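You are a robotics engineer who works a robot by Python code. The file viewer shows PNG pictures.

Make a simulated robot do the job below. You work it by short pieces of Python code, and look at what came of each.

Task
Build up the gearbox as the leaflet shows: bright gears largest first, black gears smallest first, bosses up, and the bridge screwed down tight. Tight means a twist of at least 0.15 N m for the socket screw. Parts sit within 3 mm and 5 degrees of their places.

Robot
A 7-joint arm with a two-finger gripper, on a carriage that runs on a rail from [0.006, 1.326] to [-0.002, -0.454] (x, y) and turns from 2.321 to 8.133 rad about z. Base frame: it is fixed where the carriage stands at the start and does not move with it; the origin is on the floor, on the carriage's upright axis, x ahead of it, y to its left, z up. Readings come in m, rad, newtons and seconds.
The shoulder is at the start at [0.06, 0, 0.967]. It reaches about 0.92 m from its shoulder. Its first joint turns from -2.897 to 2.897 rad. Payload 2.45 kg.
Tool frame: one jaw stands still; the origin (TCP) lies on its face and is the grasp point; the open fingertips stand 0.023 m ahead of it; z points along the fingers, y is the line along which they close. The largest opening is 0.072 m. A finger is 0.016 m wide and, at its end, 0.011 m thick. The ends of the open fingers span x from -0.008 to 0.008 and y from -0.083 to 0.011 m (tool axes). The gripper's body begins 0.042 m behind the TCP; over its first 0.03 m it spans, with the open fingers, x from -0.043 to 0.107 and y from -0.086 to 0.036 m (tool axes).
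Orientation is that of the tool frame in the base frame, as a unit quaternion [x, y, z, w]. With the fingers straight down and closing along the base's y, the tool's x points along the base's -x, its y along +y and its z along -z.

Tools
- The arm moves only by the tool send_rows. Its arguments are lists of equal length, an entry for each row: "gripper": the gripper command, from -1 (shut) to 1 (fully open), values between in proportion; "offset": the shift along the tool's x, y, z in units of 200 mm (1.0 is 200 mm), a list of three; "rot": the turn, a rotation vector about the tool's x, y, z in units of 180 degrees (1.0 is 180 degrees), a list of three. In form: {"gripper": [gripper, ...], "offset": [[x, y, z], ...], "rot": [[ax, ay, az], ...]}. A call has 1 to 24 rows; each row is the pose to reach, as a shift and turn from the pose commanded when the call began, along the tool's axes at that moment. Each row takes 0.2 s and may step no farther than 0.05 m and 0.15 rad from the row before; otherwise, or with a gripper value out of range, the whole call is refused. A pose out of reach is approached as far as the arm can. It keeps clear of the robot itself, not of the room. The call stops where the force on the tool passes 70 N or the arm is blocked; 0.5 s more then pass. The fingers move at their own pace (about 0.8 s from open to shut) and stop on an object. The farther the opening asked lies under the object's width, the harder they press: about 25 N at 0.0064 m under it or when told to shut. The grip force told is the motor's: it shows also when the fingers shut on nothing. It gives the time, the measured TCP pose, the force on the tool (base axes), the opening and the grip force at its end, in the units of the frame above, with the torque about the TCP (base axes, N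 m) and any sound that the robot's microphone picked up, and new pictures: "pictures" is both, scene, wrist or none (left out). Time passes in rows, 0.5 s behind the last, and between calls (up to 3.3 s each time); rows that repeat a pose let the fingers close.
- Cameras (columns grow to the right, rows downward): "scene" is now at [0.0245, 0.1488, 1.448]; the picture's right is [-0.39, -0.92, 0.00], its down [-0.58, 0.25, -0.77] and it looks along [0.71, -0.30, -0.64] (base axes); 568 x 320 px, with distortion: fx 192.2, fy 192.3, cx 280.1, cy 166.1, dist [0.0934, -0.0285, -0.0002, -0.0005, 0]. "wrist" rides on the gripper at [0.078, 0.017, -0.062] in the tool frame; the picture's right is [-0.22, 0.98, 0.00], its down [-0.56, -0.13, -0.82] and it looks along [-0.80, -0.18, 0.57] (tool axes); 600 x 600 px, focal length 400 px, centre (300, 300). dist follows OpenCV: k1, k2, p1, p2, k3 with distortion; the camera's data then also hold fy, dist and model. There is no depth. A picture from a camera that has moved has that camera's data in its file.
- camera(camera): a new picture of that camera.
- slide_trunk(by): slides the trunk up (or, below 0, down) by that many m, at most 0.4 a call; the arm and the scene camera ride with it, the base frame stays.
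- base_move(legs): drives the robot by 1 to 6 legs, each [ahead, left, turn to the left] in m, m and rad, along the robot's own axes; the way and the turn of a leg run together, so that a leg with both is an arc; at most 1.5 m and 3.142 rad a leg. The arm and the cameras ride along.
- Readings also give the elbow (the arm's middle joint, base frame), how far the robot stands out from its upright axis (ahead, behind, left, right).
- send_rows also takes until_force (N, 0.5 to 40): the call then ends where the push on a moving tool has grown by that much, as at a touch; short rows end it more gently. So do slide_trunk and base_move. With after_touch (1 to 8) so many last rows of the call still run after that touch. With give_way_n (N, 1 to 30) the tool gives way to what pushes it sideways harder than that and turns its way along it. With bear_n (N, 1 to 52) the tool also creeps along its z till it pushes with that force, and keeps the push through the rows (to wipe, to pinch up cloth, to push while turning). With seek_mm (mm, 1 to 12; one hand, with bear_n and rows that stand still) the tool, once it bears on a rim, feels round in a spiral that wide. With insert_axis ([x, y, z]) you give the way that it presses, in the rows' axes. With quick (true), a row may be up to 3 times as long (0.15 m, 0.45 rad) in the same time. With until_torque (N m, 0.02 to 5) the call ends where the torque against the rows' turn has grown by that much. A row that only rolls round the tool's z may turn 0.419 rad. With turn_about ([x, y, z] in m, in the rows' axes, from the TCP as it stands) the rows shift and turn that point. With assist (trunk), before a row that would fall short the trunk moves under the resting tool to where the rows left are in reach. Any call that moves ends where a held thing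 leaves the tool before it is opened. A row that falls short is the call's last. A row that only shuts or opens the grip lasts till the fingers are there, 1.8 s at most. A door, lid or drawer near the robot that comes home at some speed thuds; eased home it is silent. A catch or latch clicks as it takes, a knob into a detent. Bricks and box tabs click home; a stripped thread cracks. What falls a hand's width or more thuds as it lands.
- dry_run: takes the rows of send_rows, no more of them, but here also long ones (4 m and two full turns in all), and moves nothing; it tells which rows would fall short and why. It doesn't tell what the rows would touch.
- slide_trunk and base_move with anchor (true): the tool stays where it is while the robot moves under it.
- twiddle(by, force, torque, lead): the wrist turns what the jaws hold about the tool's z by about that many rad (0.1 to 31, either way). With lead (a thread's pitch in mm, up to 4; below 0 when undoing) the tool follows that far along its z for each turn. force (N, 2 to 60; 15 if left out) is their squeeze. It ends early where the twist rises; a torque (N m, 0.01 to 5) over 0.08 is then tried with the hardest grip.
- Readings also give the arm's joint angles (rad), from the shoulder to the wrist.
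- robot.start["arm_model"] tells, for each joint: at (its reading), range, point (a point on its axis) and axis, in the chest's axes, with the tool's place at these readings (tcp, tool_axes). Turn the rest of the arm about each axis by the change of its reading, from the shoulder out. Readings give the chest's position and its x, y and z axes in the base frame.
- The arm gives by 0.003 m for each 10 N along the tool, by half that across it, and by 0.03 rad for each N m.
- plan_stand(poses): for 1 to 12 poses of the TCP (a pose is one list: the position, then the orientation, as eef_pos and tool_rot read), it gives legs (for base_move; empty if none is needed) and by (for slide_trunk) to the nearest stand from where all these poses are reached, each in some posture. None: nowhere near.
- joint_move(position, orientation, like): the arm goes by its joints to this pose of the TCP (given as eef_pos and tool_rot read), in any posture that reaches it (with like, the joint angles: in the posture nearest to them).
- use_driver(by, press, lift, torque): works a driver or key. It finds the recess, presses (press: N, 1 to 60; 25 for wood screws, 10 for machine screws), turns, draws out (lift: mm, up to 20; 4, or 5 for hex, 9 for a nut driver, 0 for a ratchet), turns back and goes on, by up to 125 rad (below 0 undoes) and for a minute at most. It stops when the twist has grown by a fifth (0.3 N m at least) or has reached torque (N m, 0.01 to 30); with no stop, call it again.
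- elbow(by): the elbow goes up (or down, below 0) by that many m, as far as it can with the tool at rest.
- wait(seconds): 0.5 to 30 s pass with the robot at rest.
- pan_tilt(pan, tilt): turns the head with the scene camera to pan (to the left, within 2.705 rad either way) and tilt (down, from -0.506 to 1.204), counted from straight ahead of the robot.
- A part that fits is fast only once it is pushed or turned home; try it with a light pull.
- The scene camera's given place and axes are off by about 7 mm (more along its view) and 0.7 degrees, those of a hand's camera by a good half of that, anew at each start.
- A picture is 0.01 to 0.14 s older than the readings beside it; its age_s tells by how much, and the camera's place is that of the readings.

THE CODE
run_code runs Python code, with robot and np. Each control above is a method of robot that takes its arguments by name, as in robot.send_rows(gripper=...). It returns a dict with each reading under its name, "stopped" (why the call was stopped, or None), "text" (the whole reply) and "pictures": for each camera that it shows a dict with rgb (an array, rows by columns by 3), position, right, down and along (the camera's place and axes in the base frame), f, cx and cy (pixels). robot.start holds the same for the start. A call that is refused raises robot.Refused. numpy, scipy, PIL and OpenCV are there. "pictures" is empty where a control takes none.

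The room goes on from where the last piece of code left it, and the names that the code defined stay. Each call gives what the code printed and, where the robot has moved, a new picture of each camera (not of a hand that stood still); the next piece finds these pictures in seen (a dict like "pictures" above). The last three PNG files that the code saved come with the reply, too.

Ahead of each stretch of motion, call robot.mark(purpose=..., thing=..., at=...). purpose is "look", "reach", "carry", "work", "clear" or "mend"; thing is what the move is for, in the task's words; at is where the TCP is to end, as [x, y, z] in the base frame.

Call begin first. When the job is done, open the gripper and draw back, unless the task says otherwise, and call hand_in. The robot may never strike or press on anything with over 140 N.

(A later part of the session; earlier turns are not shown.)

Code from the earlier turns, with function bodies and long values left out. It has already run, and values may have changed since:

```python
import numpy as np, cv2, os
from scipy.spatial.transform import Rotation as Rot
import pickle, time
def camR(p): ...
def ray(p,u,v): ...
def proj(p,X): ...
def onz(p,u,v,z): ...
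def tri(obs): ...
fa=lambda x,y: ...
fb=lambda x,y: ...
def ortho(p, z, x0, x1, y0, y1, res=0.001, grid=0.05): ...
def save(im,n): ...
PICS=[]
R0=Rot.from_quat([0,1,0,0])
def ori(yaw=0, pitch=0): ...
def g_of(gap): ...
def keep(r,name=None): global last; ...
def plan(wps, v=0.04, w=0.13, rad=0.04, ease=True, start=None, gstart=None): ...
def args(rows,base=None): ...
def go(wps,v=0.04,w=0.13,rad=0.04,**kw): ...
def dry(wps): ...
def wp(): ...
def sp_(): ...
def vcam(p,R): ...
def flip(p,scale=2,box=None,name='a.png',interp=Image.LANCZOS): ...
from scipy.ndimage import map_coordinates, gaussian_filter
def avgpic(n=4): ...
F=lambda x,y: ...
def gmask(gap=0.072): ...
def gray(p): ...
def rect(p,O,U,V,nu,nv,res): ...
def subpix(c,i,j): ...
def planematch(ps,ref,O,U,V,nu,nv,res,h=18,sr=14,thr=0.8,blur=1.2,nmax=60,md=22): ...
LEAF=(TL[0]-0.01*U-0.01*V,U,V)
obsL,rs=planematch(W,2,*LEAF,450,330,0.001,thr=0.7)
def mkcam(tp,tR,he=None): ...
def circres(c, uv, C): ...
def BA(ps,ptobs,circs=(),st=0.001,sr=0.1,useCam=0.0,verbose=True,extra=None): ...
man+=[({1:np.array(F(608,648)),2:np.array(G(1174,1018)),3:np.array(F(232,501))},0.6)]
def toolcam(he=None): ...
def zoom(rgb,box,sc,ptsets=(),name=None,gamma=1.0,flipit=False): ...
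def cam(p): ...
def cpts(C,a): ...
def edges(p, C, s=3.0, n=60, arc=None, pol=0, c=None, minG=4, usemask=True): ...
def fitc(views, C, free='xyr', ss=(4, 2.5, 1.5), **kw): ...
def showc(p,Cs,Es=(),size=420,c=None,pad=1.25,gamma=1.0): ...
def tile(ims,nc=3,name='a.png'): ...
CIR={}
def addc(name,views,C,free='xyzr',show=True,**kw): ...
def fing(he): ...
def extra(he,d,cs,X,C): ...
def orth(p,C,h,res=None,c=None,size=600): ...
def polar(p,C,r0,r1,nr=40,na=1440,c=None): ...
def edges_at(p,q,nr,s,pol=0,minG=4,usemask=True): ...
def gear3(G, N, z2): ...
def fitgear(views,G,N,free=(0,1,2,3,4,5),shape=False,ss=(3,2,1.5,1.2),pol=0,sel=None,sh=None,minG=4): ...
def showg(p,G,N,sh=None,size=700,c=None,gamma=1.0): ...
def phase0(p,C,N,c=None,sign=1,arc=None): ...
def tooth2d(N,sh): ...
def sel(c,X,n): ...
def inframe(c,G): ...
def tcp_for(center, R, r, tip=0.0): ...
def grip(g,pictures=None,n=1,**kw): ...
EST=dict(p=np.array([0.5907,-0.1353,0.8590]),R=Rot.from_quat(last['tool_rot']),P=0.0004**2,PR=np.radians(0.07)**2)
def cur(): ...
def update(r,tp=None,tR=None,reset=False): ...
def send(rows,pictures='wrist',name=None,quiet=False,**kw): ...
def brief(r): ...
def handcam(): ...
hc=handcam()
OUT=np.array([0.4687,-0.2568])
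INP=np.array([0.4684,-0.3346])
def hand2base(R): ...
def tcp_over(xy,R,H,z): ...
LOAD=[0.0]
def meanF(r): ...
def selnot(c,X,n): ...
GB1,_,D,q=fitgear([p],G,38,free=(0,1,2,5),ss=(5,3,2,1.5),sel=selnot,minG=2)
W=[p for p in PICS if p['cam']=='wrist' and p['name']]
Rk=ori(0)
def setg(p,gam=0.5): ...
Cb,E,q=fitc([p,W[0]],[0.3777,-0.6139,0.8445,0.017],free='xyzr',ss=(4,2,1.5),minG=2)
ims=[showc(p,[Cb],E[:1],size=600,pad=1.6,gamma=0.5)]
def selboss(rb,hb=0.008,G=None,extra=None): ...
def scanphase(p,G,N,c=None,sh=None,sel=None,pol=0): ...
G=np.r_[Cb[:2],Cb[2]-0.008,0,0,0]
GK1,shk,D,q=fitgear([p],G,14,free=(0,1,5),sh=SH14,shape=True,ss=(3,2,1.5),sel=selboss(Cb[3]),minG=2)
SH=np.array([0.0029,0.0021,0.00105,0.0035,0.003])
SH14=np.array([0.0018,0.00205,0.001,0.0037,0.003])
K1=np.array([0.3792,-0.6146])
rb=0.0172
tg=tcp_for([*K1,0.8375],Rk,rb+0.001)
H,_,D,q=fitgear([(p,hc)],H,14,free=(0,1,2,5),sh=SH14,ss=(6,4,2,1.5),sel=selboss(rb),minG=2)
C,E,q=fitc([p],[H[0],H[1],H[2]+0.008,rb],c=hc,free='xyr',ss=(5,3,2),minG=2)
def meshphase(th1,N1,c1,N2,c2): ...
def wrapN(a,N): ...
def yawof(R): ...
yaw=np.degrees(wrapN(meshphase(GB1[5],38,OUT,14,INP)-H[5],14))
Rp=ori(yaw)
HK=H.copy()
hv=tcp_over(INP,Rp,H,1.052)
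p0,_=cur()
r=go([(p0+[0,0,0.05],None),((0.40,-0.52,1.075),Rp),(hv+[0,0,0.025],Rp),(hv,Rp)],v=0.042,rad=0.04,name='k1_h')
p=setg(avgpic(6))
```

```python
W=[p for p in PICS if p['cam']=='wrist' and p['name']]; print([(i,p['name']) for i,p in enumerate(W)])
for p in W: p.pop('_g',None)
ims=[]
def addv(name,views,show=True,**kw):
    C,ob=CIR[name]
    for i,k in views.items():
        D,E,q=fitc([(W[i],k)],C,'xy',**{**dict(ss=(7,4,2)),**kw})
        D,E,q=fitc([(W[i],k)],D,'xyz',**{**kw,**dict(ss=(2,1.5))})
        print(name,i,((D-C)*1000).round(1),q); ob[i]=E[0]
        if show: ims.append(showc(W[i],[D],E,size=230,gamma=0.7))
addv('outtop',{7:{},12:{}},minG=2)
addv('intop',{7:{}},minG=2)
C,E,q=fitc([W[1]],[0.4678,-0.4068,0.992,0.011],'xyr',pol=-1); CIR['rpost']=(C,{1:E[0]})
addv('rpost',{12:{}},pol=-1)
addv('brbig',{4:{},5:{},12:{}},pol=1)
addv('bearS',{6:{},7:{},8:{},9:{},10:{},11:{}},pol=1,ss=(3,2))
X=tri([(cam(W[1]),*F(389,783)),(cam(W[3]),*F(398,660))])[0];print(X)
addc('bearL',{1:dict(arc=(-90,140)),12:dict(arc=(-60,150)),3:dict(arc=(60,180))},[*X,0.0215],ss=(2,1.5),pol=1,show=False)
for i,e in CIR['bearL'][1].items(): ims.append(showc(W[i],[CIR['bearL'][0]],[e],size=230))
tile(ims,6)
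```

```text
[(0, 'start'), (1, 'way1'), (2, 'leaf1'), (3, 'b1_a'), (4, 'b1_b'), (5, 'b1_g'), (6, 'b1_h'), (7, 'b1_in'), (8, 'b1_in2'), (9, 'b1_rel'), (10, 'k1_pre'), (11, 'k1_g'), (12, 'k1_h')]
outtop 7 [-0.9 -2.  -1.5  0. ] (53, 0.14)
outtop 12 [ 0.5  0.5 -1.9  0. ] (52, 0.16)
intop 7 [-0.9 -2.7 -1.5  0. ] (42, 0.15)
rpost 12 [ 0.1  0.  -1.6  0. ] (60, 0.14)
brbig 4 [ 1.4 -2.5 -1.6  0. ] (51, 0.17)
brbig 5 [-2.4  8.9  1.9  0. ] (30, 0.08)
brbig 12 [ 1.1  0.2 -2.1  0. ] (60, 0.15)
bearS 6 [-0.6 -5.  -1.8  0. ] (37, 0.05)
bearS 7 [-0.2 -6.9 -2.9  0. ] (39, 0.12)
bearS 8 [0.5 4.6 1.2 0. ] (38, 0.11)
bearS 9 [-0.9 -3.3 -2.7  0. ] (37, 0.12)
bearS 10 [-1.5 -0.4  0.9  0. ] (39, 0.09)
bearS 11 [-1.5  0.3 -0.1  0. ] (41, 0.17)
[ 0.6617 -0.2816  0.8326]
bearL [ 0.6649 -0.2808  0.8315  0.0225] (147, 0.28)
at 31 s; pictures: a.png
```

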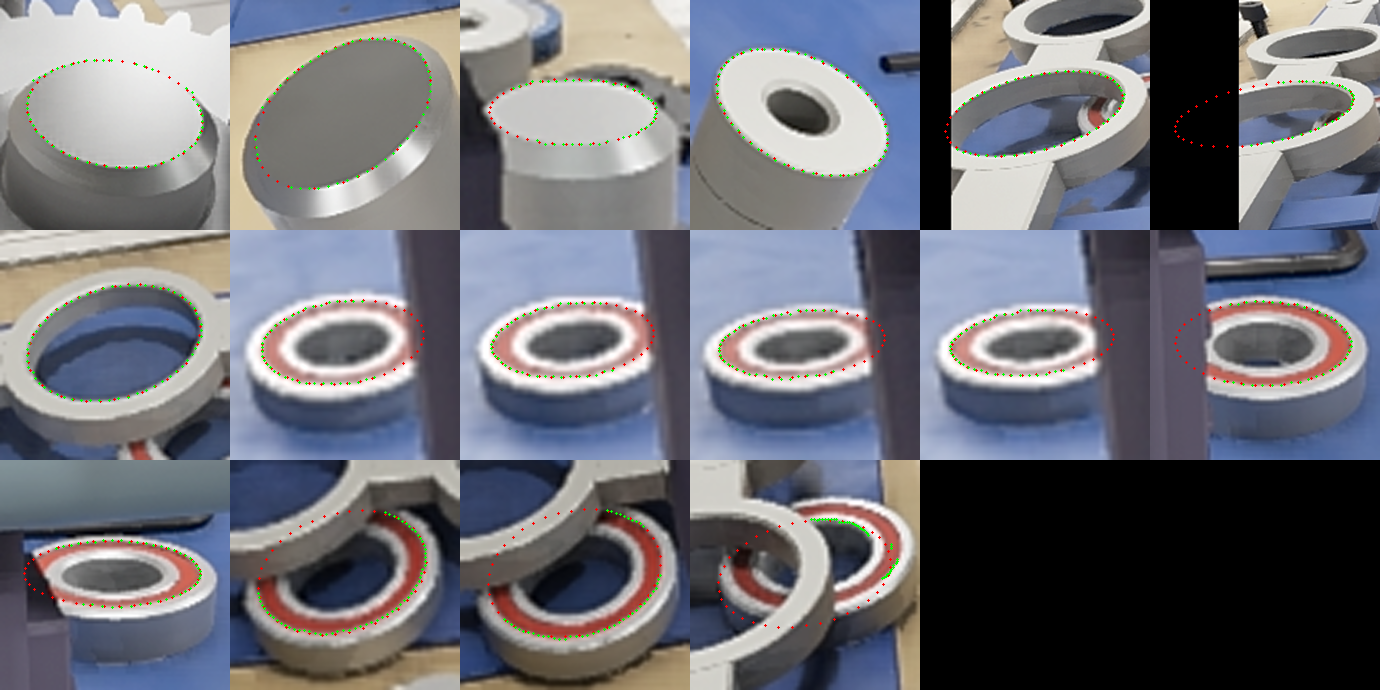

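```python
CIR['bearL'][1].pop(3); CIR['brbig'][1].pop(5)
def withc(p): 
    q=dict(p); q.update(cam(p)); return q
def leafobs(W,ids):
    Xl=np.array([tri([(cam(W[i]),*uv) for i,uv in o.items()])[0] for o in obsL]); m=Xl.mean(0); n=np.linalg.svd(Xl-m)[2][2]
    U=LEAF[1]-n*(n@LEAF[1]);U/=np.linalg.norm(U);V=np.cross(n,U);V*=np.sign(V@LEAF[2]); O=LEAF[0]-n*(n@(LEAF[0]-m))
    ob,rs=planematch([withc(W[i]) for i in ids],ids.index(2),O,U,V,450,330,0.001,thr=0.75,sr=8,nmax=45,md=26)
    return [{ids[k]:uv for k,uv in o.items()} for o in ob]
obsL2=leafobs(W,[0,1,2,3,10,11,12]); print(len(obsL2),[sum(k in o for o in obsL2) for k in range(len(W))])
names=['outtop','intop','outwash','inwash','brbig','brLh','bearS','rpost','bearL']
def extra(he,d,cs,X,C): return np.r_[fing(he)*0.5,(C[0,:2]-C[2,:2])/0.0001,(C[1,:2]-C[3,:2])/0.0001,(C[0,2]-C[1,2])/0.0002,(np.linalg.norm(C[0,:2]-C[1,:2])-0.078)/0.00005]
t0=time.time()
for p in W: p.setdefault('c',cam(p))
PT=[man[i] for i in(3,5,6,7,9,10)]+[(o,0.3) for o in obsL2]
he,d,cs,X,C=BA(W,PT,[CIR[k] for k in names],st=0.0006,sr=0.07,extra=extra); print(time.time()-t0)
for k,c in zip(names,C): print(k,c)
print(X[:6],fing(he))
```

```text
28 [22, 22, 28, 6, 0, 0, 0, 0, 0, 0, 2, 2, 19]
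cost 173.71488212856428 he t [ 0.0813  0.015  -0.0636] +- [0.0004 0.0005 0.0012] dr [-0.3059  0.2277  0.2091] +- [0.0443 0.0748 0.053 ] f 399.14459215741823
pt rms [0.12, 0.16, 0.11, 0.21, 0.12, 0.1, 0.09]
start [-0.9   0.   -0.23] [-0.04 -0.08 -0.01] camreading [ 0.7 -1.   0.6]
way1 [0.4  0.08 0.34] [-0.    0.02  0.02] camreading [-0.4  1.3  0.3]
leaf1 [ 0.02 -0.06 -0.67] [0.01 0.03 0.01] camreading [-0.1 -2.  -0.9]
b1_a [ 0.13 -0.58 -0.57] [ 0.03 -0.03 -0.  ] camreading [ 0.5 -1.  -0. ]
b1_b [-0.6   0.32 -0.15] [-0.05 -0.02 -0.01] camreading [ 0.  -0.7 -0.1]
b1_g [-0. -0.  0.] [-0.  0. -0.] camreading [ 0.8 -0.6  0.9]
b1_h [ 0.31  0.27 -0.37] [ 0.04 -0.01  0.03] camreading [ 0.6 -1.3  0.6]
b1_in [0.4  0.56 0.45] [ 0.07  0.03 -0.01] camreading [0.1 0.1 0.3]
b1_in2 [-0.66 -0.25  0.41] [-0.04  0.02 -0.06] camreading [-0.8 -0.4 -0.2]
b1_rel [ 0.41 -0.24  0.64] [-0.07 -0.02  0.04] camreading [ 0.8 -0.6  0.4]
k1_pre [-0.    0.37 -0.53] [ 0.03  0.01 -0.01] camreading [-0.3  0.1 -0. ]
k1_g [ 0.21 -0.37  0.1 ] [-0.    0.01 -0.03] camreading [-1.5  0.8 -0.1]
k1_h [ 0.3  -0.12  0.59] [-0.03  0.01  0.04] camreading [-0.7 -0.6 -1.4]
96.59158205986023
outtop [ 0.4681 -0.257   1.0071  0.0115]
intop [ 0.4678 -0.335   1.0071  0.0086]
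outwash [ 0.4681 -0.257   0.8729  0.0229]
inwash [ 0.4678 -0.335   0.8729  0.0199]
brbig [ 0.6898 -0.2581  0.8503  0.0262]
brLh [ 0.6904 -0.1721  0.8501  0.0043]
bearS [ 0.5173 -0.6341  0.8364  0.0192]
rpost [ 0.4672 -0.4079  0.9907  0.0109]
bearL [ 0.6617 -0.2817  0.8345  0.0223]
[[ 0.747  -0.4222  0.8493]
 [ 0.6904 -0.1725  0.8508]
 [ 0.688  -0.409   0.8515]
 [ 0.6954 -0.4999  0.8498]
 [ 0.6419 -0.4683  0.8203]
 [ 0.7471 -0.4219  0.8495]] [-0.7403  0.5844 -0.1624 -0.4339  0.2393 -0.1259 -0.2194 -0.0389 -0.1919]
at 31 s; pictures: none, as the robot has not moved
```

```python
HE=he; hc=handcam()
for p,c in zip(W,cs): p['c']=c
for k,c in zip(names,C): CIR[k]=(c,CIR[k][1])
MAPL=[(X[6+k],o) for k,o in enumerate(obsL2)]
OUT=C[0,:2].copy(); INP=C[1,:2].copy(); ZTOP=C[0,2]; ZW=C[2,2]
def toolof(c):
    R=Rot.from_matrix(camR(c))*HE['R'].inv(); return c['position']-R.apply(HE['t']),R
p=setg(W[12]); tp,tR=toolof(p['c']); print(tp,EST['p'],np.degrees(yawof(tR)))
H,_,D,q=fitgear([(p,hc)],HK,14,free=(0,1,2,5),sh=SH14,ss=(4,2,1.5),sel=selboss(rb),minG=2); print(H,np.degrees(H[3:]),q)
Cc,E,q=fitc([p],[H[0],H[1],H[2]+0.008,0.0172],c=hc,free='xyz',ss=(4,2),minG=2); print(Cc,q)
Ga,_,D,q=fitgear([p],np.r_[OUT,0.885,0,0,GB1[5]],38,free=(0,1,2,5),ss=(3,2,1.5),minG=2,sel=lambda c,X,n:(X[:,1]<-0.27)); print(Ga,np.degrees(Ga[3:]),q)
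Gb,_,D,q=fitgear([setg(W[9],1)],np.r_[OUT,0.885,0,0,GB1[5]],38,free=(0,1,2,5),ss=(3,2,1.5),minG=2,sel=selnot); print(Gb,np.degrees(Gb[3:]),q)
print('gear axis',tp+hand2base(tR).apply(H[:3]),INP)
tile([showg(p,H,14,SH14,c=hc,gamma=0.5),showg(p,Ga,38)],2)
```

```text
[ 0.4691 -0.318   1.0531] [ 0.4688 -0.3179  1.0526] -0.09376370260084949
[-0.0009 -0.0172 -0.0256  0.      0.      0.433 ] [ 0.      0.     24.8111] (35, 0.31)
[-0.0007 -0.0174 -0.0182  0.0172] (37, 0.12)
[ 0.4689 -0.2567  0.8829  0.      0.     -0.0783] [ 0.      0.     -4.4864] (65, 0.17)
[ 0.4688 -0.2586  0.8833  0.      0.     -0.0804] [ 0.      0.     -4.6087] (129, 0.2)
gear axis [ 0.4682 -0.3352  1.0275] [ 0.4678 -0.335 ]
at 31 s; pictures: a.png
```

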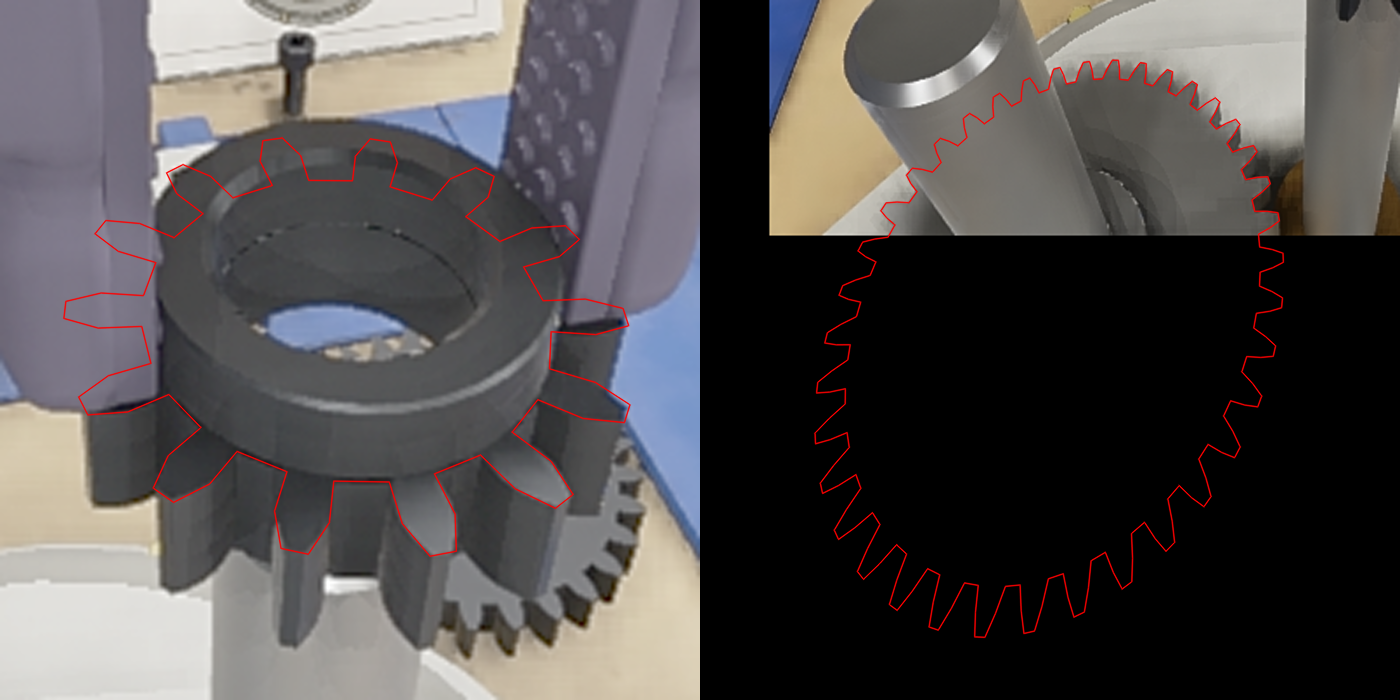

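```python
SH=np.array([0.00295,0.00195,0.00098,0.0039,0.0024]); SH14=np.array([0.00178,0.0019,0.001,0.0041,0.0024])
H,_,D,q=fitgear([(p,hc)],H,14,free=(0,1,2,5),sh=SH14,ss=(3,2,1.5),sel=selboss(0.0168),minG=2); print(H,np.degrees(H[3:]),q)
H[:3]=[-0.0022,-0.0168,-0.024]; GB1[5]=np.radians(-4.55)
EST['p']=tp.copy(); EST['R']=tR
yaw=np.degrees(wrapN(meshphase(GB1[5],38,OUT,14,INP)-H[5],14)); print(yaw); Rp=ori(yaw)
xy=tcp_over(INP,Rp,H,0)[:2]; print(xy-tp[:2])
rows=plan([(np.r_[xy,1.047],Rp),(np.r_[xy,0.968],Rp)],v=0.005,ease=False,rad=0.002)
r=send(rows+[rows[-1]]*2,until_force=10,name='k1_in')
```

```text
[-0.0026 -0.0165 -0.0238  0.      0.      0.4311] [ 0.   0.  24.7] (35, 0.36)
-0.16319193733240234
[ 0.001  -0.0002]
t 34.8 pos [ 0.4697 -0.318   0.9667] est [ 0.4698 -0.3183  0.9678] rpy [ 0.    0.   -0.11] F [0.2, 0.8, -0.2] T [0.02, 0.0, 0.0] gap 0.0333 gf 25.0 stop None
   | mean force: [-0.16, -0.24, -1.06]
at 35 s; pictures: scene, wrist
```

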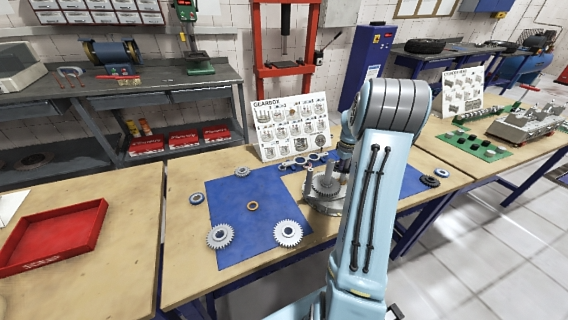

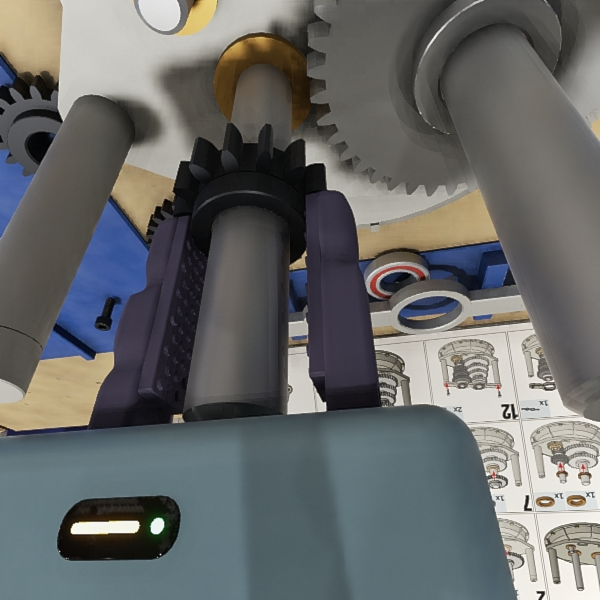

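```python
p=setg(avgpic(6),0.6); tp,tR=toolof(cam(p))
H2,_,D,q=fitgear([(p,hc)],H,14,free=(0,1,5),sh=SH14,ss=(3,2,1.5),sel=selboss(0.0168),minG=2); print(H2,np.degrees(H2[3:]),q)
Ga,_,D,q=fitgear([p],np.r_[OUT,0.885,0,0,GB1[5]],38,free=(0,1,5),ss=(3,2,1.5),minG=2,sel=lambda c,X,n:(X[:,1]<-0.275)); print(Ga,np.degrees(Ga[3:]),q)
ax=tp+hand2base(tR).apply(H2[:3]); Gk=np.r_[ax[:2],Ga[2],0,0,H2[5]+yawof(tR)]; print(Gk)
print('phase error deg',np.degrees(wrapN(meshphase(Ga[5],38,Ga,14,Gk)-Gk[5],14)))
def outline(G,N,sh):
    V=tooth2d(N,sh)[2][:6]@[1,1j]; return gear3(np.array(G),N,(np.exp(2j*np.pi*np.arange(N)/N)[:,None]*V).ravel())
def meshview(p,gs,ctr,h=0.03,size=800,gamma=0.7,c=None):
    im=orth(p,ctr,h,size=size,c=c); im=np.ascontiguousarray((255*(im/255.)**gamma).astype(np.uint8))
    for (G,N,sh),col in zip(gs,[(255,0,0),(0,0,255),(0,160,0)]):
        X=outline(G,N,sh); uv=np.c_[(ctr[1]+h-X[:,1]),(ctr[0]+h-X[:,0])]*size/(2*h)
        cv2.polylines(im,[(uv*16).astype(np.int32)],True,col,1,cv2.LINE_AA,4)
    return im
save(np.hstack([meshview(p,[(Ga,38,SH),(Gk,14,SH14)],[0.468,-0.315,Ga[2]],size=700),showg(p,H2,14,SH14,c=hc,gamma=0.5)]),'a.png')
```

```text
[-0.0023 -0.0167 -0.024   0.      0.      0.4267] [ 0.     0.    24.448] (30, 0.3)
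[ 0.4678 -0.2567  0.885   0.      0.     -0.0795] [ 0.      0.     -4.5538] (86, 0.21)
[ 0.4674 -0.335   0.885   0.      0.      0.4244]
phase error deg -0.0012684830682693634
at 35 s; pictures: a.png
```

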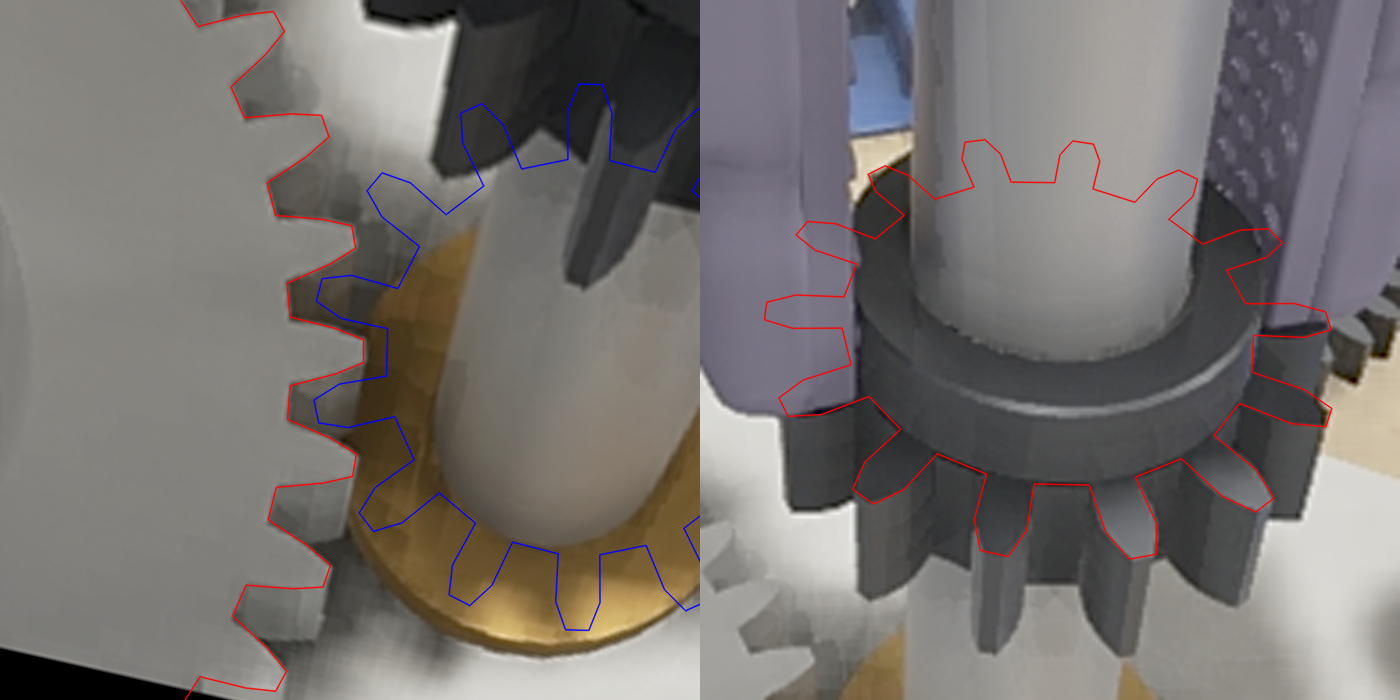

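```python
robot.mark(purpose='clear',thing='smallest black gear',at=[0.47,-0.316,1.05])
def release(w,name=None,extra=0.009,back=0.002,pictures='wrist'):
    p0,R=cur(); LOAD[0]=0
    return send([(p0,R,g_of(w+0.005)),(p0+R.apply([0,back/2,0]),R,g_of(w+extra)),(p0+R.apply([0,back,0]),R,g_of(w+extra))],name=name,pictures=pictures)
r=release(0.0333,'k1_rel')
p=setg(avgpic(4),0.6)
zoom(p['rgb'],(120,0,480,260),3.5,name='a.png',gamma=0.6,flipit=True);
```

```text
t 36.2 pos [ 0.4707 -0.3176  0.9676] est [ 0.47   -0.3165  0.9679] rpy [ 0.    0.   -0.57] F [-0.6, -0.5, -0.6] T [0.02, -0.01, 0.0] gap 0.0422 gf 0.0 stop None
at 36 s; pictures: scene, wrist, a.png
```

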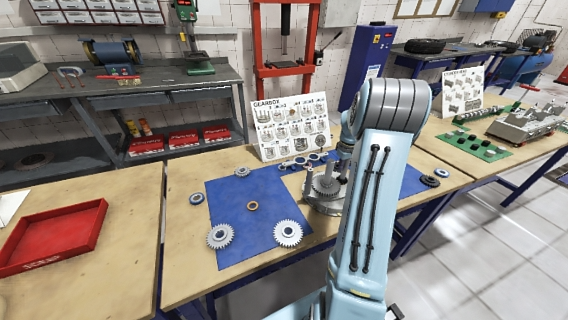

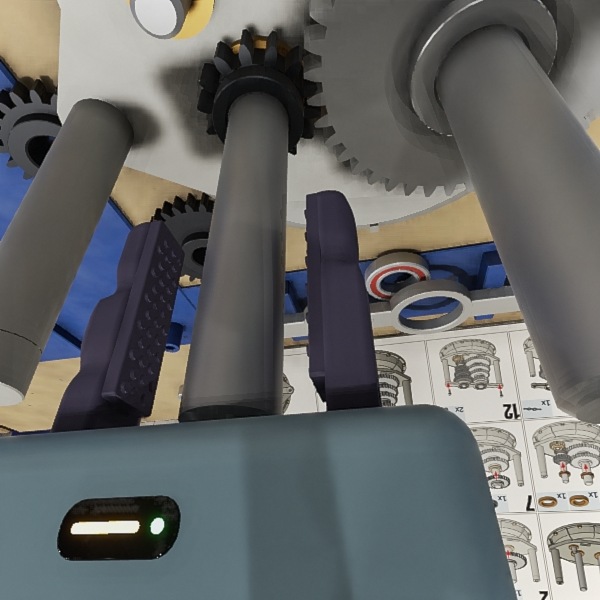

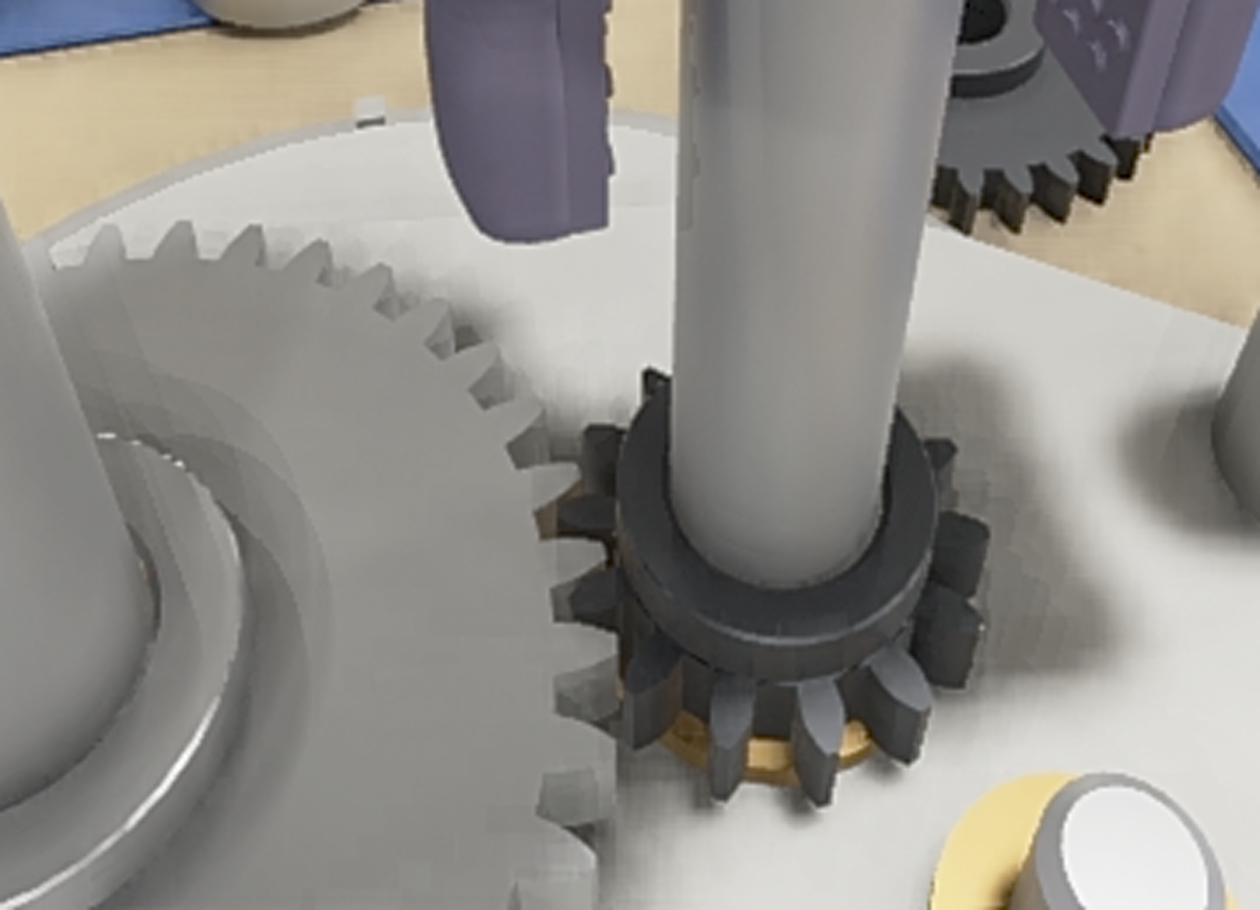

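```python
pK=p
def selshaft(xy,r,ztop=None):
    def f(c,X,n):
        ok=np.ones(len(X),bool); dd=c['position']-X
        for z in np.linspace(X[:,2].mean(),ztop or ZTOP,25):
            Y=X+dd*((z-X[:,2])/dd[:,2])[:,None]; ok&=np.linalg.norm(Y[:,:2]-xy,axis=1)>r+0.001
        return ok
    return f
GK1,_,D,q=fitgear([p],np.r_[INP,0.885,0,0,Gk[5]],14,free=(0,1,2,5),sh=SH14,ss=(3,2,1.5),sel=selboss(0.0168,extra=selshaft(INP,0.011)),minG=2); print(GK1,np.degrees(GK1[3:]),q)
ims=[showg(p,GK1,14,SH14,size=450,gamma=0.6)]
X=tri([(cam(W[0]),*F(380,812)),(cam(p),157,8)]);print(X)
Cs,E,q=fitc([W[0],p],[*X[0],0.0058],'xyzr',ss=(2,1.5)); print(Cs,q); ims+=[showc(W[0],[Cs],E[:1],size=450,pad=3.5),showc(p,[Cs],E[1:],size=450,pad=3)]
Cw,E,q=fitc([(W[0],dict(arc=(-130,130))),(p,dict(arc=(60,200)))],[*Cs[:2],ZW,0.016],'xyr',ss=(3,2,1.5)); print(Cw,q,np.linalg.norm(Cs[:2]-INP)); ims+=[showc(W[0],[Cw],E[:1],size=450,pad=1.5)]
Cg=onz(cam(W[0]),*F(515,945),0.840); print(Cg)
ims.append(orth(W[0],[0.3675,-0.413,0.832],0.035,size=450))
pl,m=polar(W[0],[0.368,-0.413,0.832],0.021,0.025,10); g=pl[...,0].astype(float).mean(0); print(10+np.argmax(abs(np.fft.rfft(g-g.mean()))[10:30]))
tile(ims,3)
```

```text
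[ 0.4676 -0.3341  0.8857  0.      0.      0.3975] [ 0.      0.     22.7742] (61, 0.26)
(array([ 0.4283, -0.3548,  0.8877]), [0.0006, 0.0006])
[ 0.4273 -0.3545  0.888   0.0065] (55, 0.31)
[ 0.425  -0.3547  0.8729  0.0155] (68, 0.17) 0.045005750197897786
[ 0.3704 -0.414   0.84  ]
15
at 36 s; pictures: a.png
```

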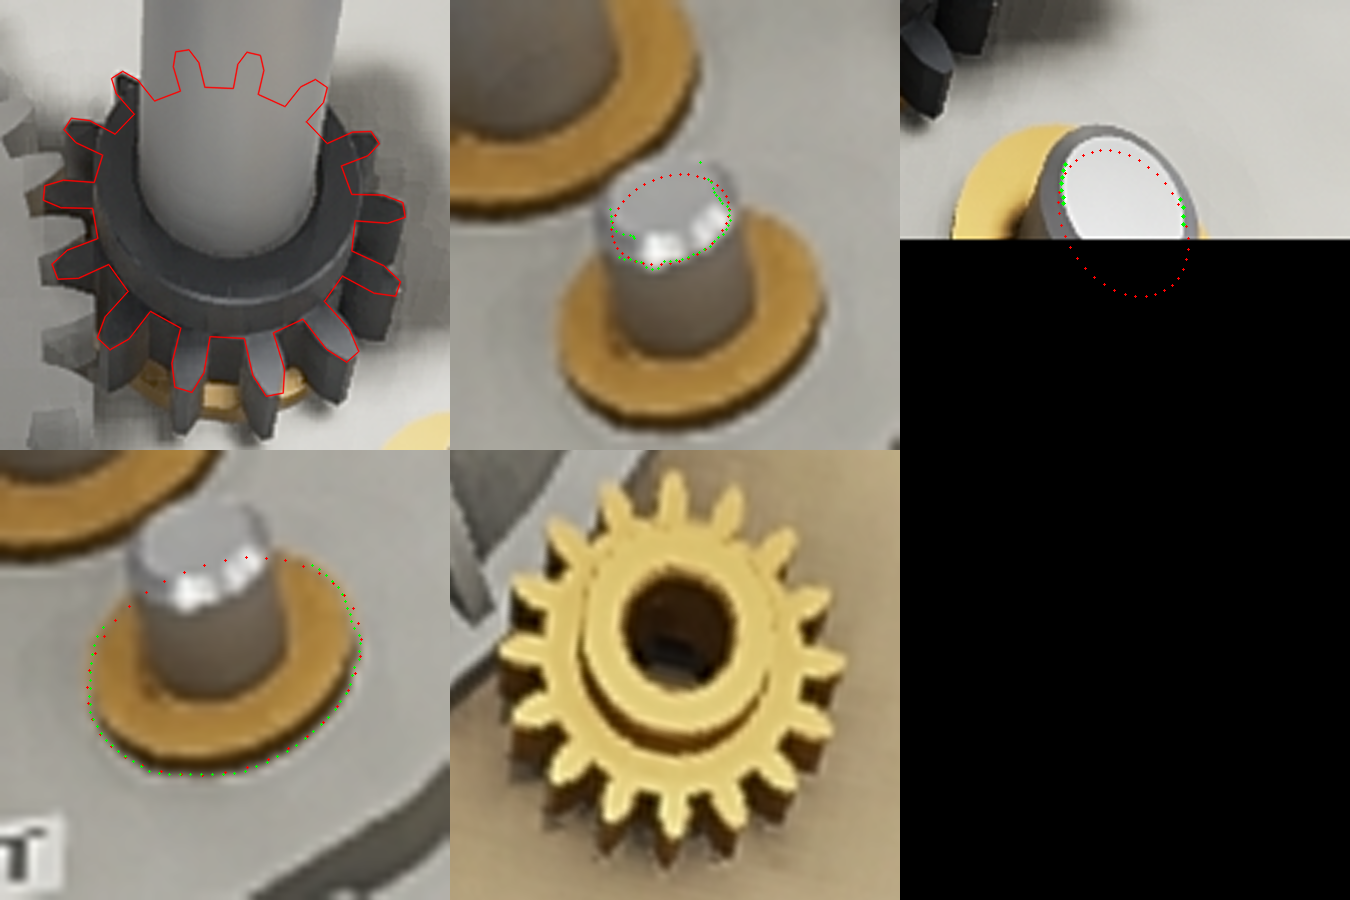

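```python
setg(W[0],1); setg(p,1)
Cs,E,q=fitc([(W[0],dict(arc=(90,270))),(p,dict(pol=-1))],[0.428,-0.3555,0.890,0.0065],'xyzr',ss=(4,3,2,1.5)); print(Cs,q,np.linalg.norm(Cs[:2]-INP)); ims=[showc(W[0],[Cs],E[:1],size=450,pad=3.5),showc(p,[Cs],E[1:],size=450,pad=3)]
Cw,E,q=fitc([(W[0],dict(arc=(-130,130))),(p,dict(arc=(60,200)))],[0.4275,-0.3553,ZW,0.0155],'xyr',ss=(1.2,1.2)); print(Cw,q,np.linalg.norm(Cw[:2]-INP)); ims+=[showc(W[0],[Cw],E[:1],size=450,pad=1.5)]
SH16=np.array([0.0019,0.0019,0.001,0.004,0.0024])
G=np.array([0.3695,-0.4128,0.834,0,0,0.0])
GP,_,D,q=fitgear([W[0]],G,16,sh=SH16,ss=(3,2,2,1.5,1.2),pol=-1); print(GP,np.degrees(GP[3:]),q)
ims.append(showg(W[0],GP,16,SH16,size=450))
for i in (6,9): ims.append(showg(W[i],GP,16,SH16,size=450))
tile(ims,3)
```

```text
[ 0.4279 -0.354   0.8915  0.006 ] (89, 0.17) 0.04426807164295918
[ 0.4278 -0.355   0.8729  0.0156] (62, 0.28) 0.04478008234290456
[ 0.3666 -0.4126  0.8381  0.0981 -0.1     0.0152] [ 5.6184 -5.7268  0.8683] (128, 0.21)
at 36 s; pictures: a.png
```

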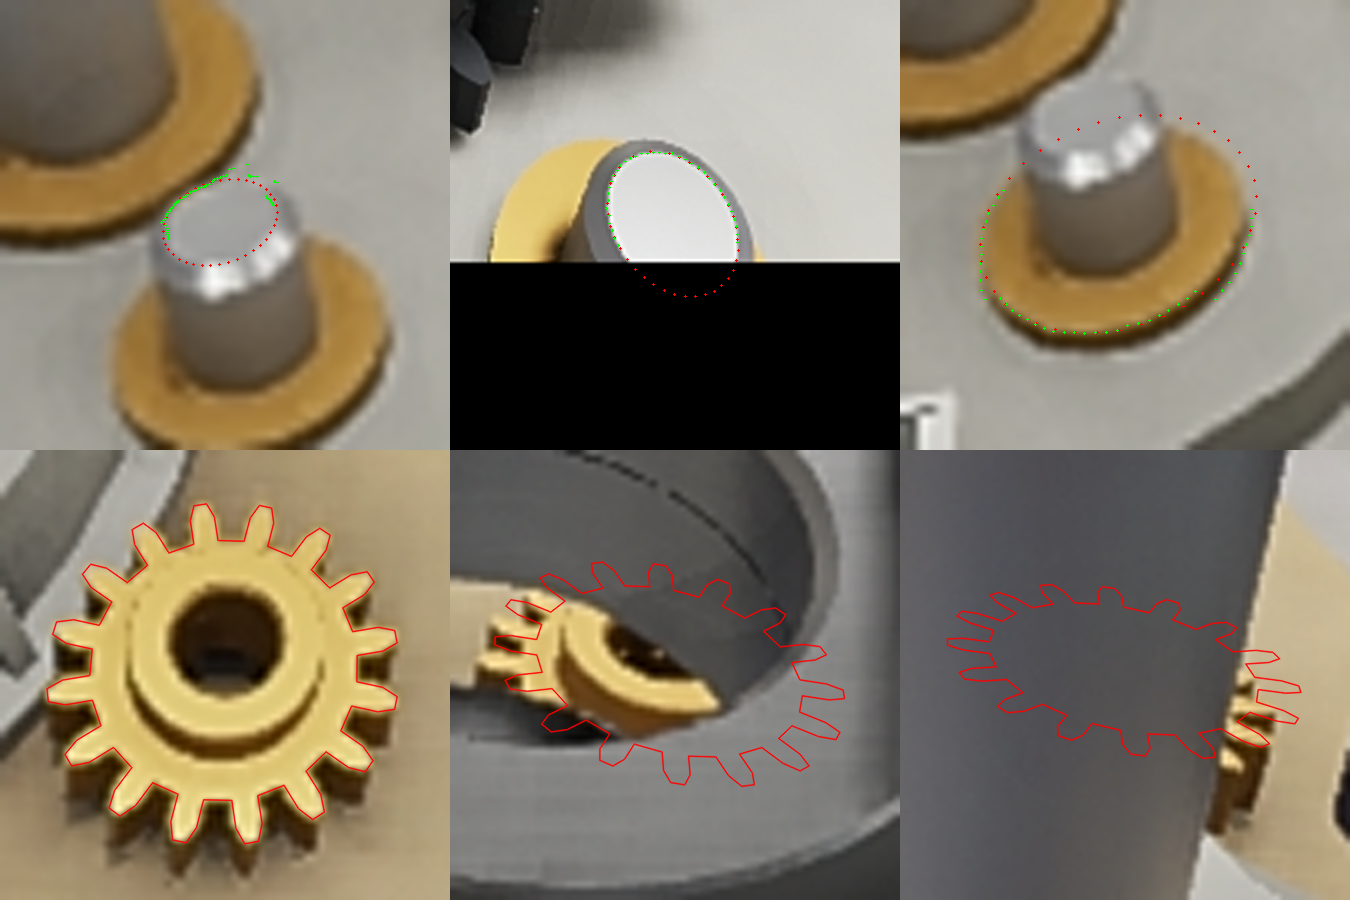

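```python
STUB=np.array([0.4277,-0.3548]); TH=22
need=meshphase(GK1[5],14,INP,16,STUB); yk=np.degrees(wrapN(GP[5]-need,16)); print(np.degrees(need),yk)
def pin_pose(G,yk,clr,rbp=0.0145):
    R=Rot.from_rotvec([G[3],G[4],0])*ori(yk,TH)
    return np.array(G[:3])-R.apply([0.004,-rbp-clr,0.0252]),R
tg,Rg=pin_pose(GP,yk,0.002); up=Rot.from_rotvec([GP[3],GP[4],0]).apply([0,0,1]); pre=tg+0.028*up; print(tg,pre)
dry([(pre,Rg),(np.r_[STUB+[-0.006,0.0145],0.91],ori(0,TH))])
```

```text
-116.92338866777185 5.291663650547143
[ 0.3569 -0.3992  0.8636] [ 0.3541 -0.4019  0.8913]
every row is in reach
at 36 s; pictures: scene, wrist
```

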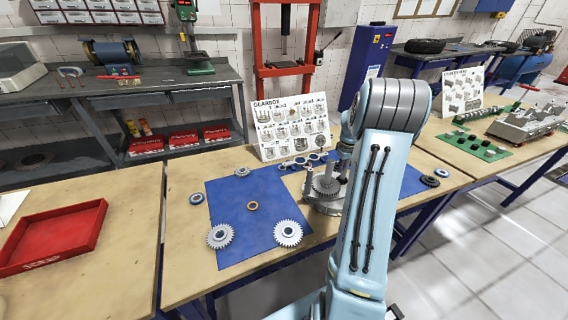

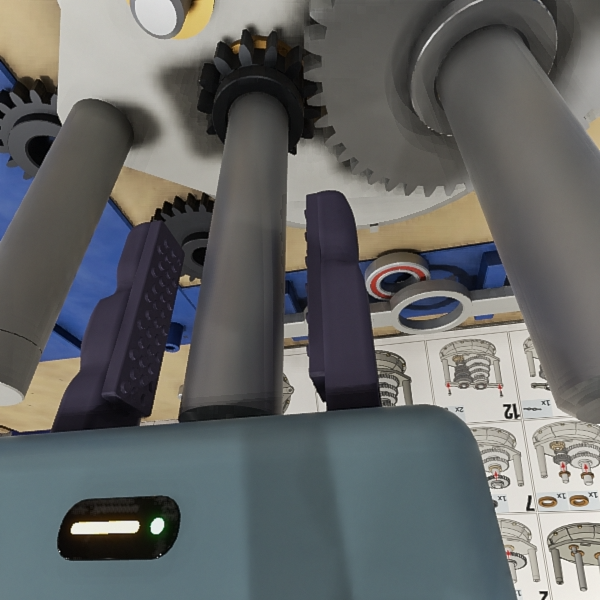

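```python
robot.mark(purpose='reach',thing='gold pinion',at=tg.tolist())
p0,Rc=cur()
r=go([(p0+[-0.012,0,0.012],Rc,g_of(0.042)),((0.40,-0.322,0.985),ori(1,6),g_of(0.042)),(pre+0.035*up,Rg,g_of(0.042)),(pre,Rg,g_of(0.042))],v=0.03,w=0.11,rad=0.02,name='p_pre')
p=setg(avgpic(3),1)
GP2,_,D,q=fitgear([p],GP,16,sh=SH16,ss=(8,5,3,2,1.5),pol=0,sel=selboss(0.0145)); print(GP2,np.degrees(GP2[3:]),q)
save(showg(p,GP2,16,SH16,size=800),'a.png')
```

```text
t 38.4 pos [ 0.3547 -0.4018  0.8917] est [ 0.3542 -0.402   0.8913] rpy [  6.02 -28.09   2.87] F [-0.5, -0.8, 0.1] T [-0.02, 0.03, -0.01] gap 0.0422 gf 0.1 stop None
[ 0.3687 -0.4126  0.8353  0.0947 -0.098   0.0121] [ 5.4237 -5.6175  0.6959] (91, 0.29)
at 38 s; pictures: scene, wrist, a.png
```

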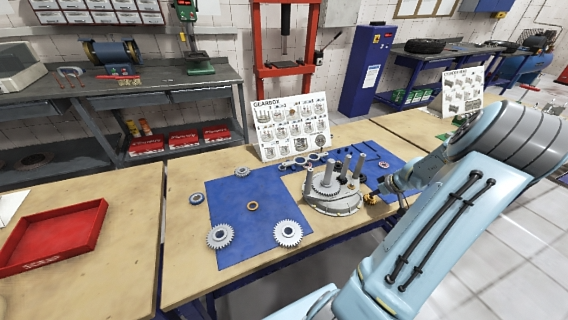

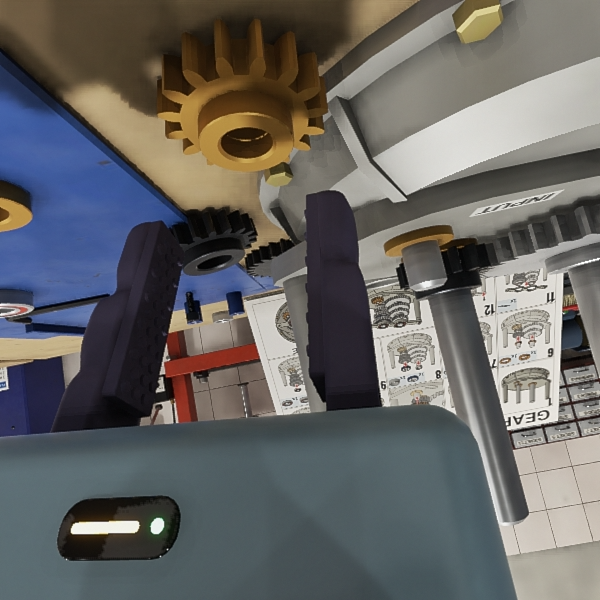

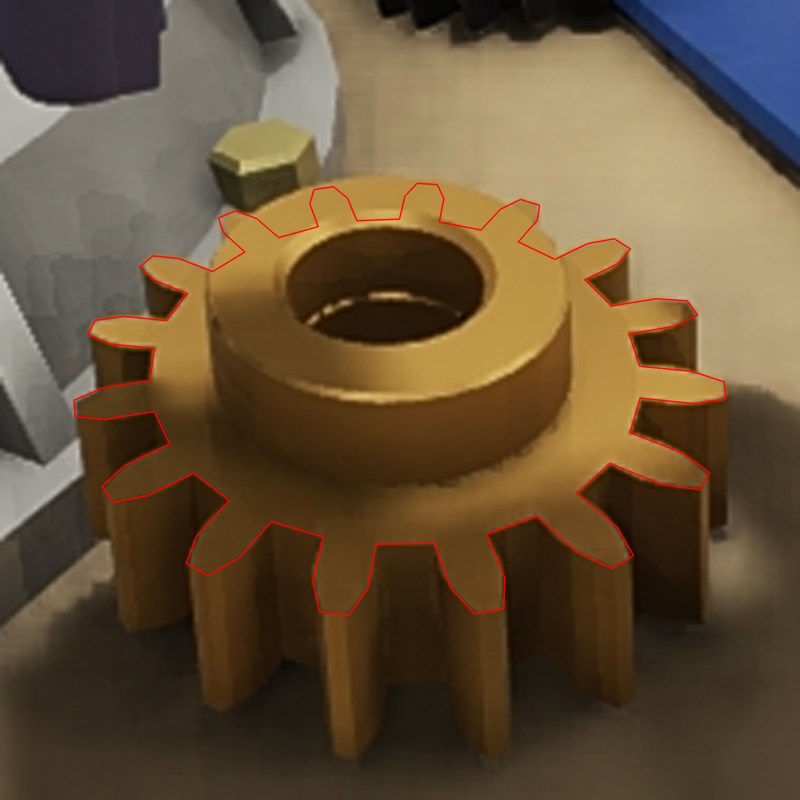

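```python
cg=inframe(cam(p),GP2); Cc,E,q=fitc([p],[0,0,0.008,0.0145],'zr',c=cg,minG=2); print(Cc,q)
rbp=Cc[3]
tg,Rg=pin_pose(GP2,yk,0.0008,rbp); tg=tg+0.0007*up
r=go([(tg+0.012*up+Rg.apply([0,0.0012,0]),Rg,g_of(0.04)),(tg,Rg,g_of(0.038))],v=0.012,rad=0.005,pictures=None)
if not r['stopped'] and np.linalg.norm(r['contact_force'])<8: r=grip(-1,pictures='wrist',name='p_g')
p=setg(avgpic(3),0.7); hp=mkcam(np.zeros(3),ori(0,TH))
H=np.r_[ori(0,TH).apply([0.004,-rbp,0.026]),0,0,GP2[5]-np.radians(yk)]
H,_,D,q=fitgear([(p,hp)],H,16,sh=SH16,ss=(6,4,2,1.5),sel=selboss(rbp),minG=2); print(H,np.degrees(H[3:]),q,ori(0,TH).inv().apply(H[:3]))
save(showg(p,H,16,SH16,c=hp,gamma=0.7),'a.png')
```

```text
[0.     0.     0.0076 0.0149] (59, 0.18)
t 40.1 pos [ 0.3601 -0.3994  0.8608] est [ 0.3594 -0.3998  0.8612] rpy [  5.42 -27.81   2.44] F [-0.4, 0.1, -0.2] T [0.03, 0.0, 0.03] gap 0.0381 gf 0.0 stop None
t 40.7 pos [ 0.36   -0.3996  0.8609] est [ 0.3596 -0.3996  0.861 ] rpy [  5.39 -27.93   2.56] F [-0.3, -0.8, 0.6] T [-0.02, 0.01, -0.04] gap 0.029 gf 25.3 stop None
   | mean force: [-0.05, -0.74, 0.26]
[ 0.0062 -0.0146 -0.0256 -0.011  -0.0238 -0.0618] [-0.6313 -1.3618 -3.5434] (45, 0.25) [ 0.0039 -0.0146  0.026 ]
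at 41 s; pictures: scene, wrist, a.png
```

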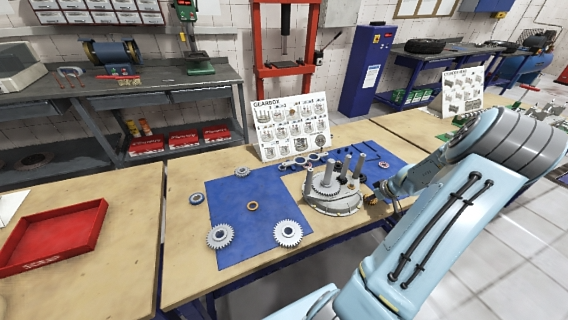

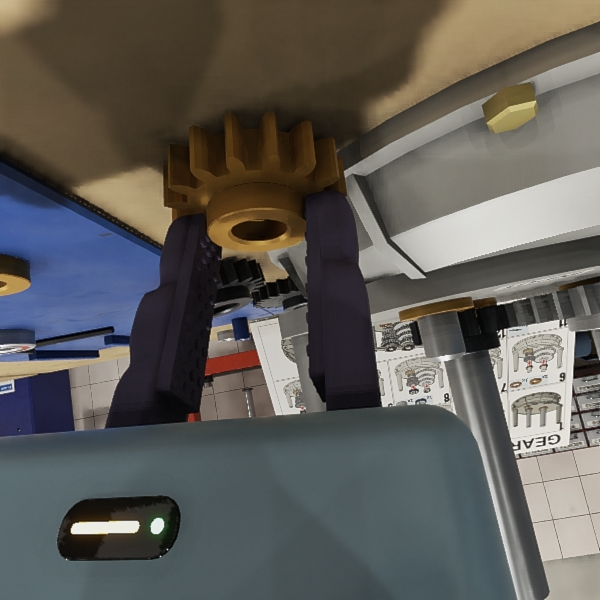

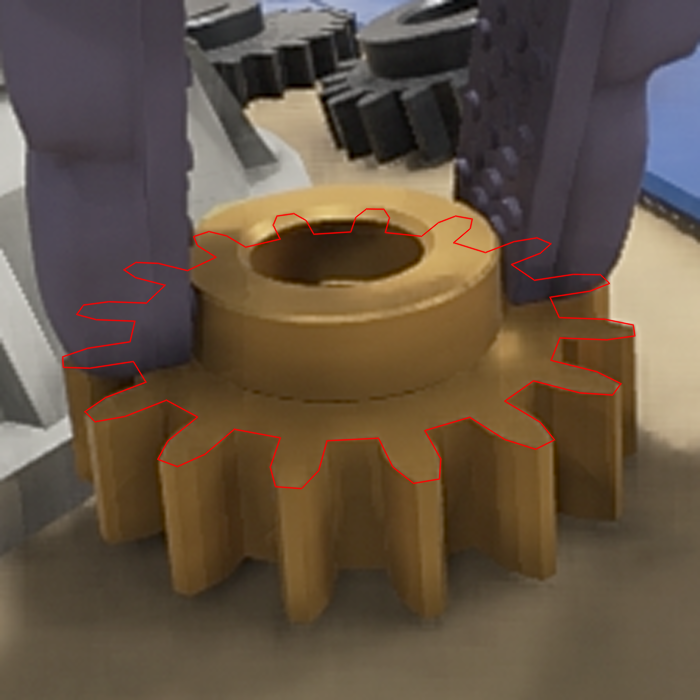

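```python
HP=H.copy(); LOAD[0]=1.5
def pin_place(H,yaw,xy,zweb):
    Rz=Rot.from_euler('z',yaw); R=Rz*Rot.from_rotvec([H[3],H[4],0]).inv()
    return np.r_[xy,zweb]-R.apply(H[:3]),R*ori(0,TH)
Hs=H.copy(); Hs[3:5]*=0.4
yaw=wrapN(need-H[5],16); print(np.degrees(yaw))
hv,Rp=pin_place(Hs,yaw,STUB,0.9085)
robot.mark(purpose='carry',thing='gold pinion',at=(hv-[0,0,0.023]).tolist())
p0,Rc=cur()
r=go([(p0+0.025*up,Rc),((hv[0]-0.05,hv[1]-0.02,hv[2]+0.004),Rp),(hv+[-0.028,0,0.002],Rp)],v=0.03,rad=0.02,pictures=None)
r=go([(hv,Rp)],v=0.006,until_force=6,name='p_h')
p=setg(avgpic(4),0.7)
zoom(p['rgb'],(100,20,460,320),3.5,name='a.png',gamma=0.7,flipit=True);
```

```text
-0.8800261924399798
t 42.4 pos [ 0.3938 -0.3403  0.9371] est [ 0.3939 -0.3403  0.9365] rpy [  0.38 -21.79  -0.77] F [-0.8, -0.6, -2.0] T [0.06, 0.0, 0.0] gap 0.029 gf 25.0 stop None
t 44.2 pos [ 0.4209 -0.3419  0.9335] est [ 0.4214 -0.3408  0.9339] rpy [  0.14 -21.56  -0.73] F [0.8, 0.8, -1.2] T [0.03, -0.01, 0.0] gap 0.029 gf 25.1 stop None
at 44 s; pictures: scene, wrist, a.png
```

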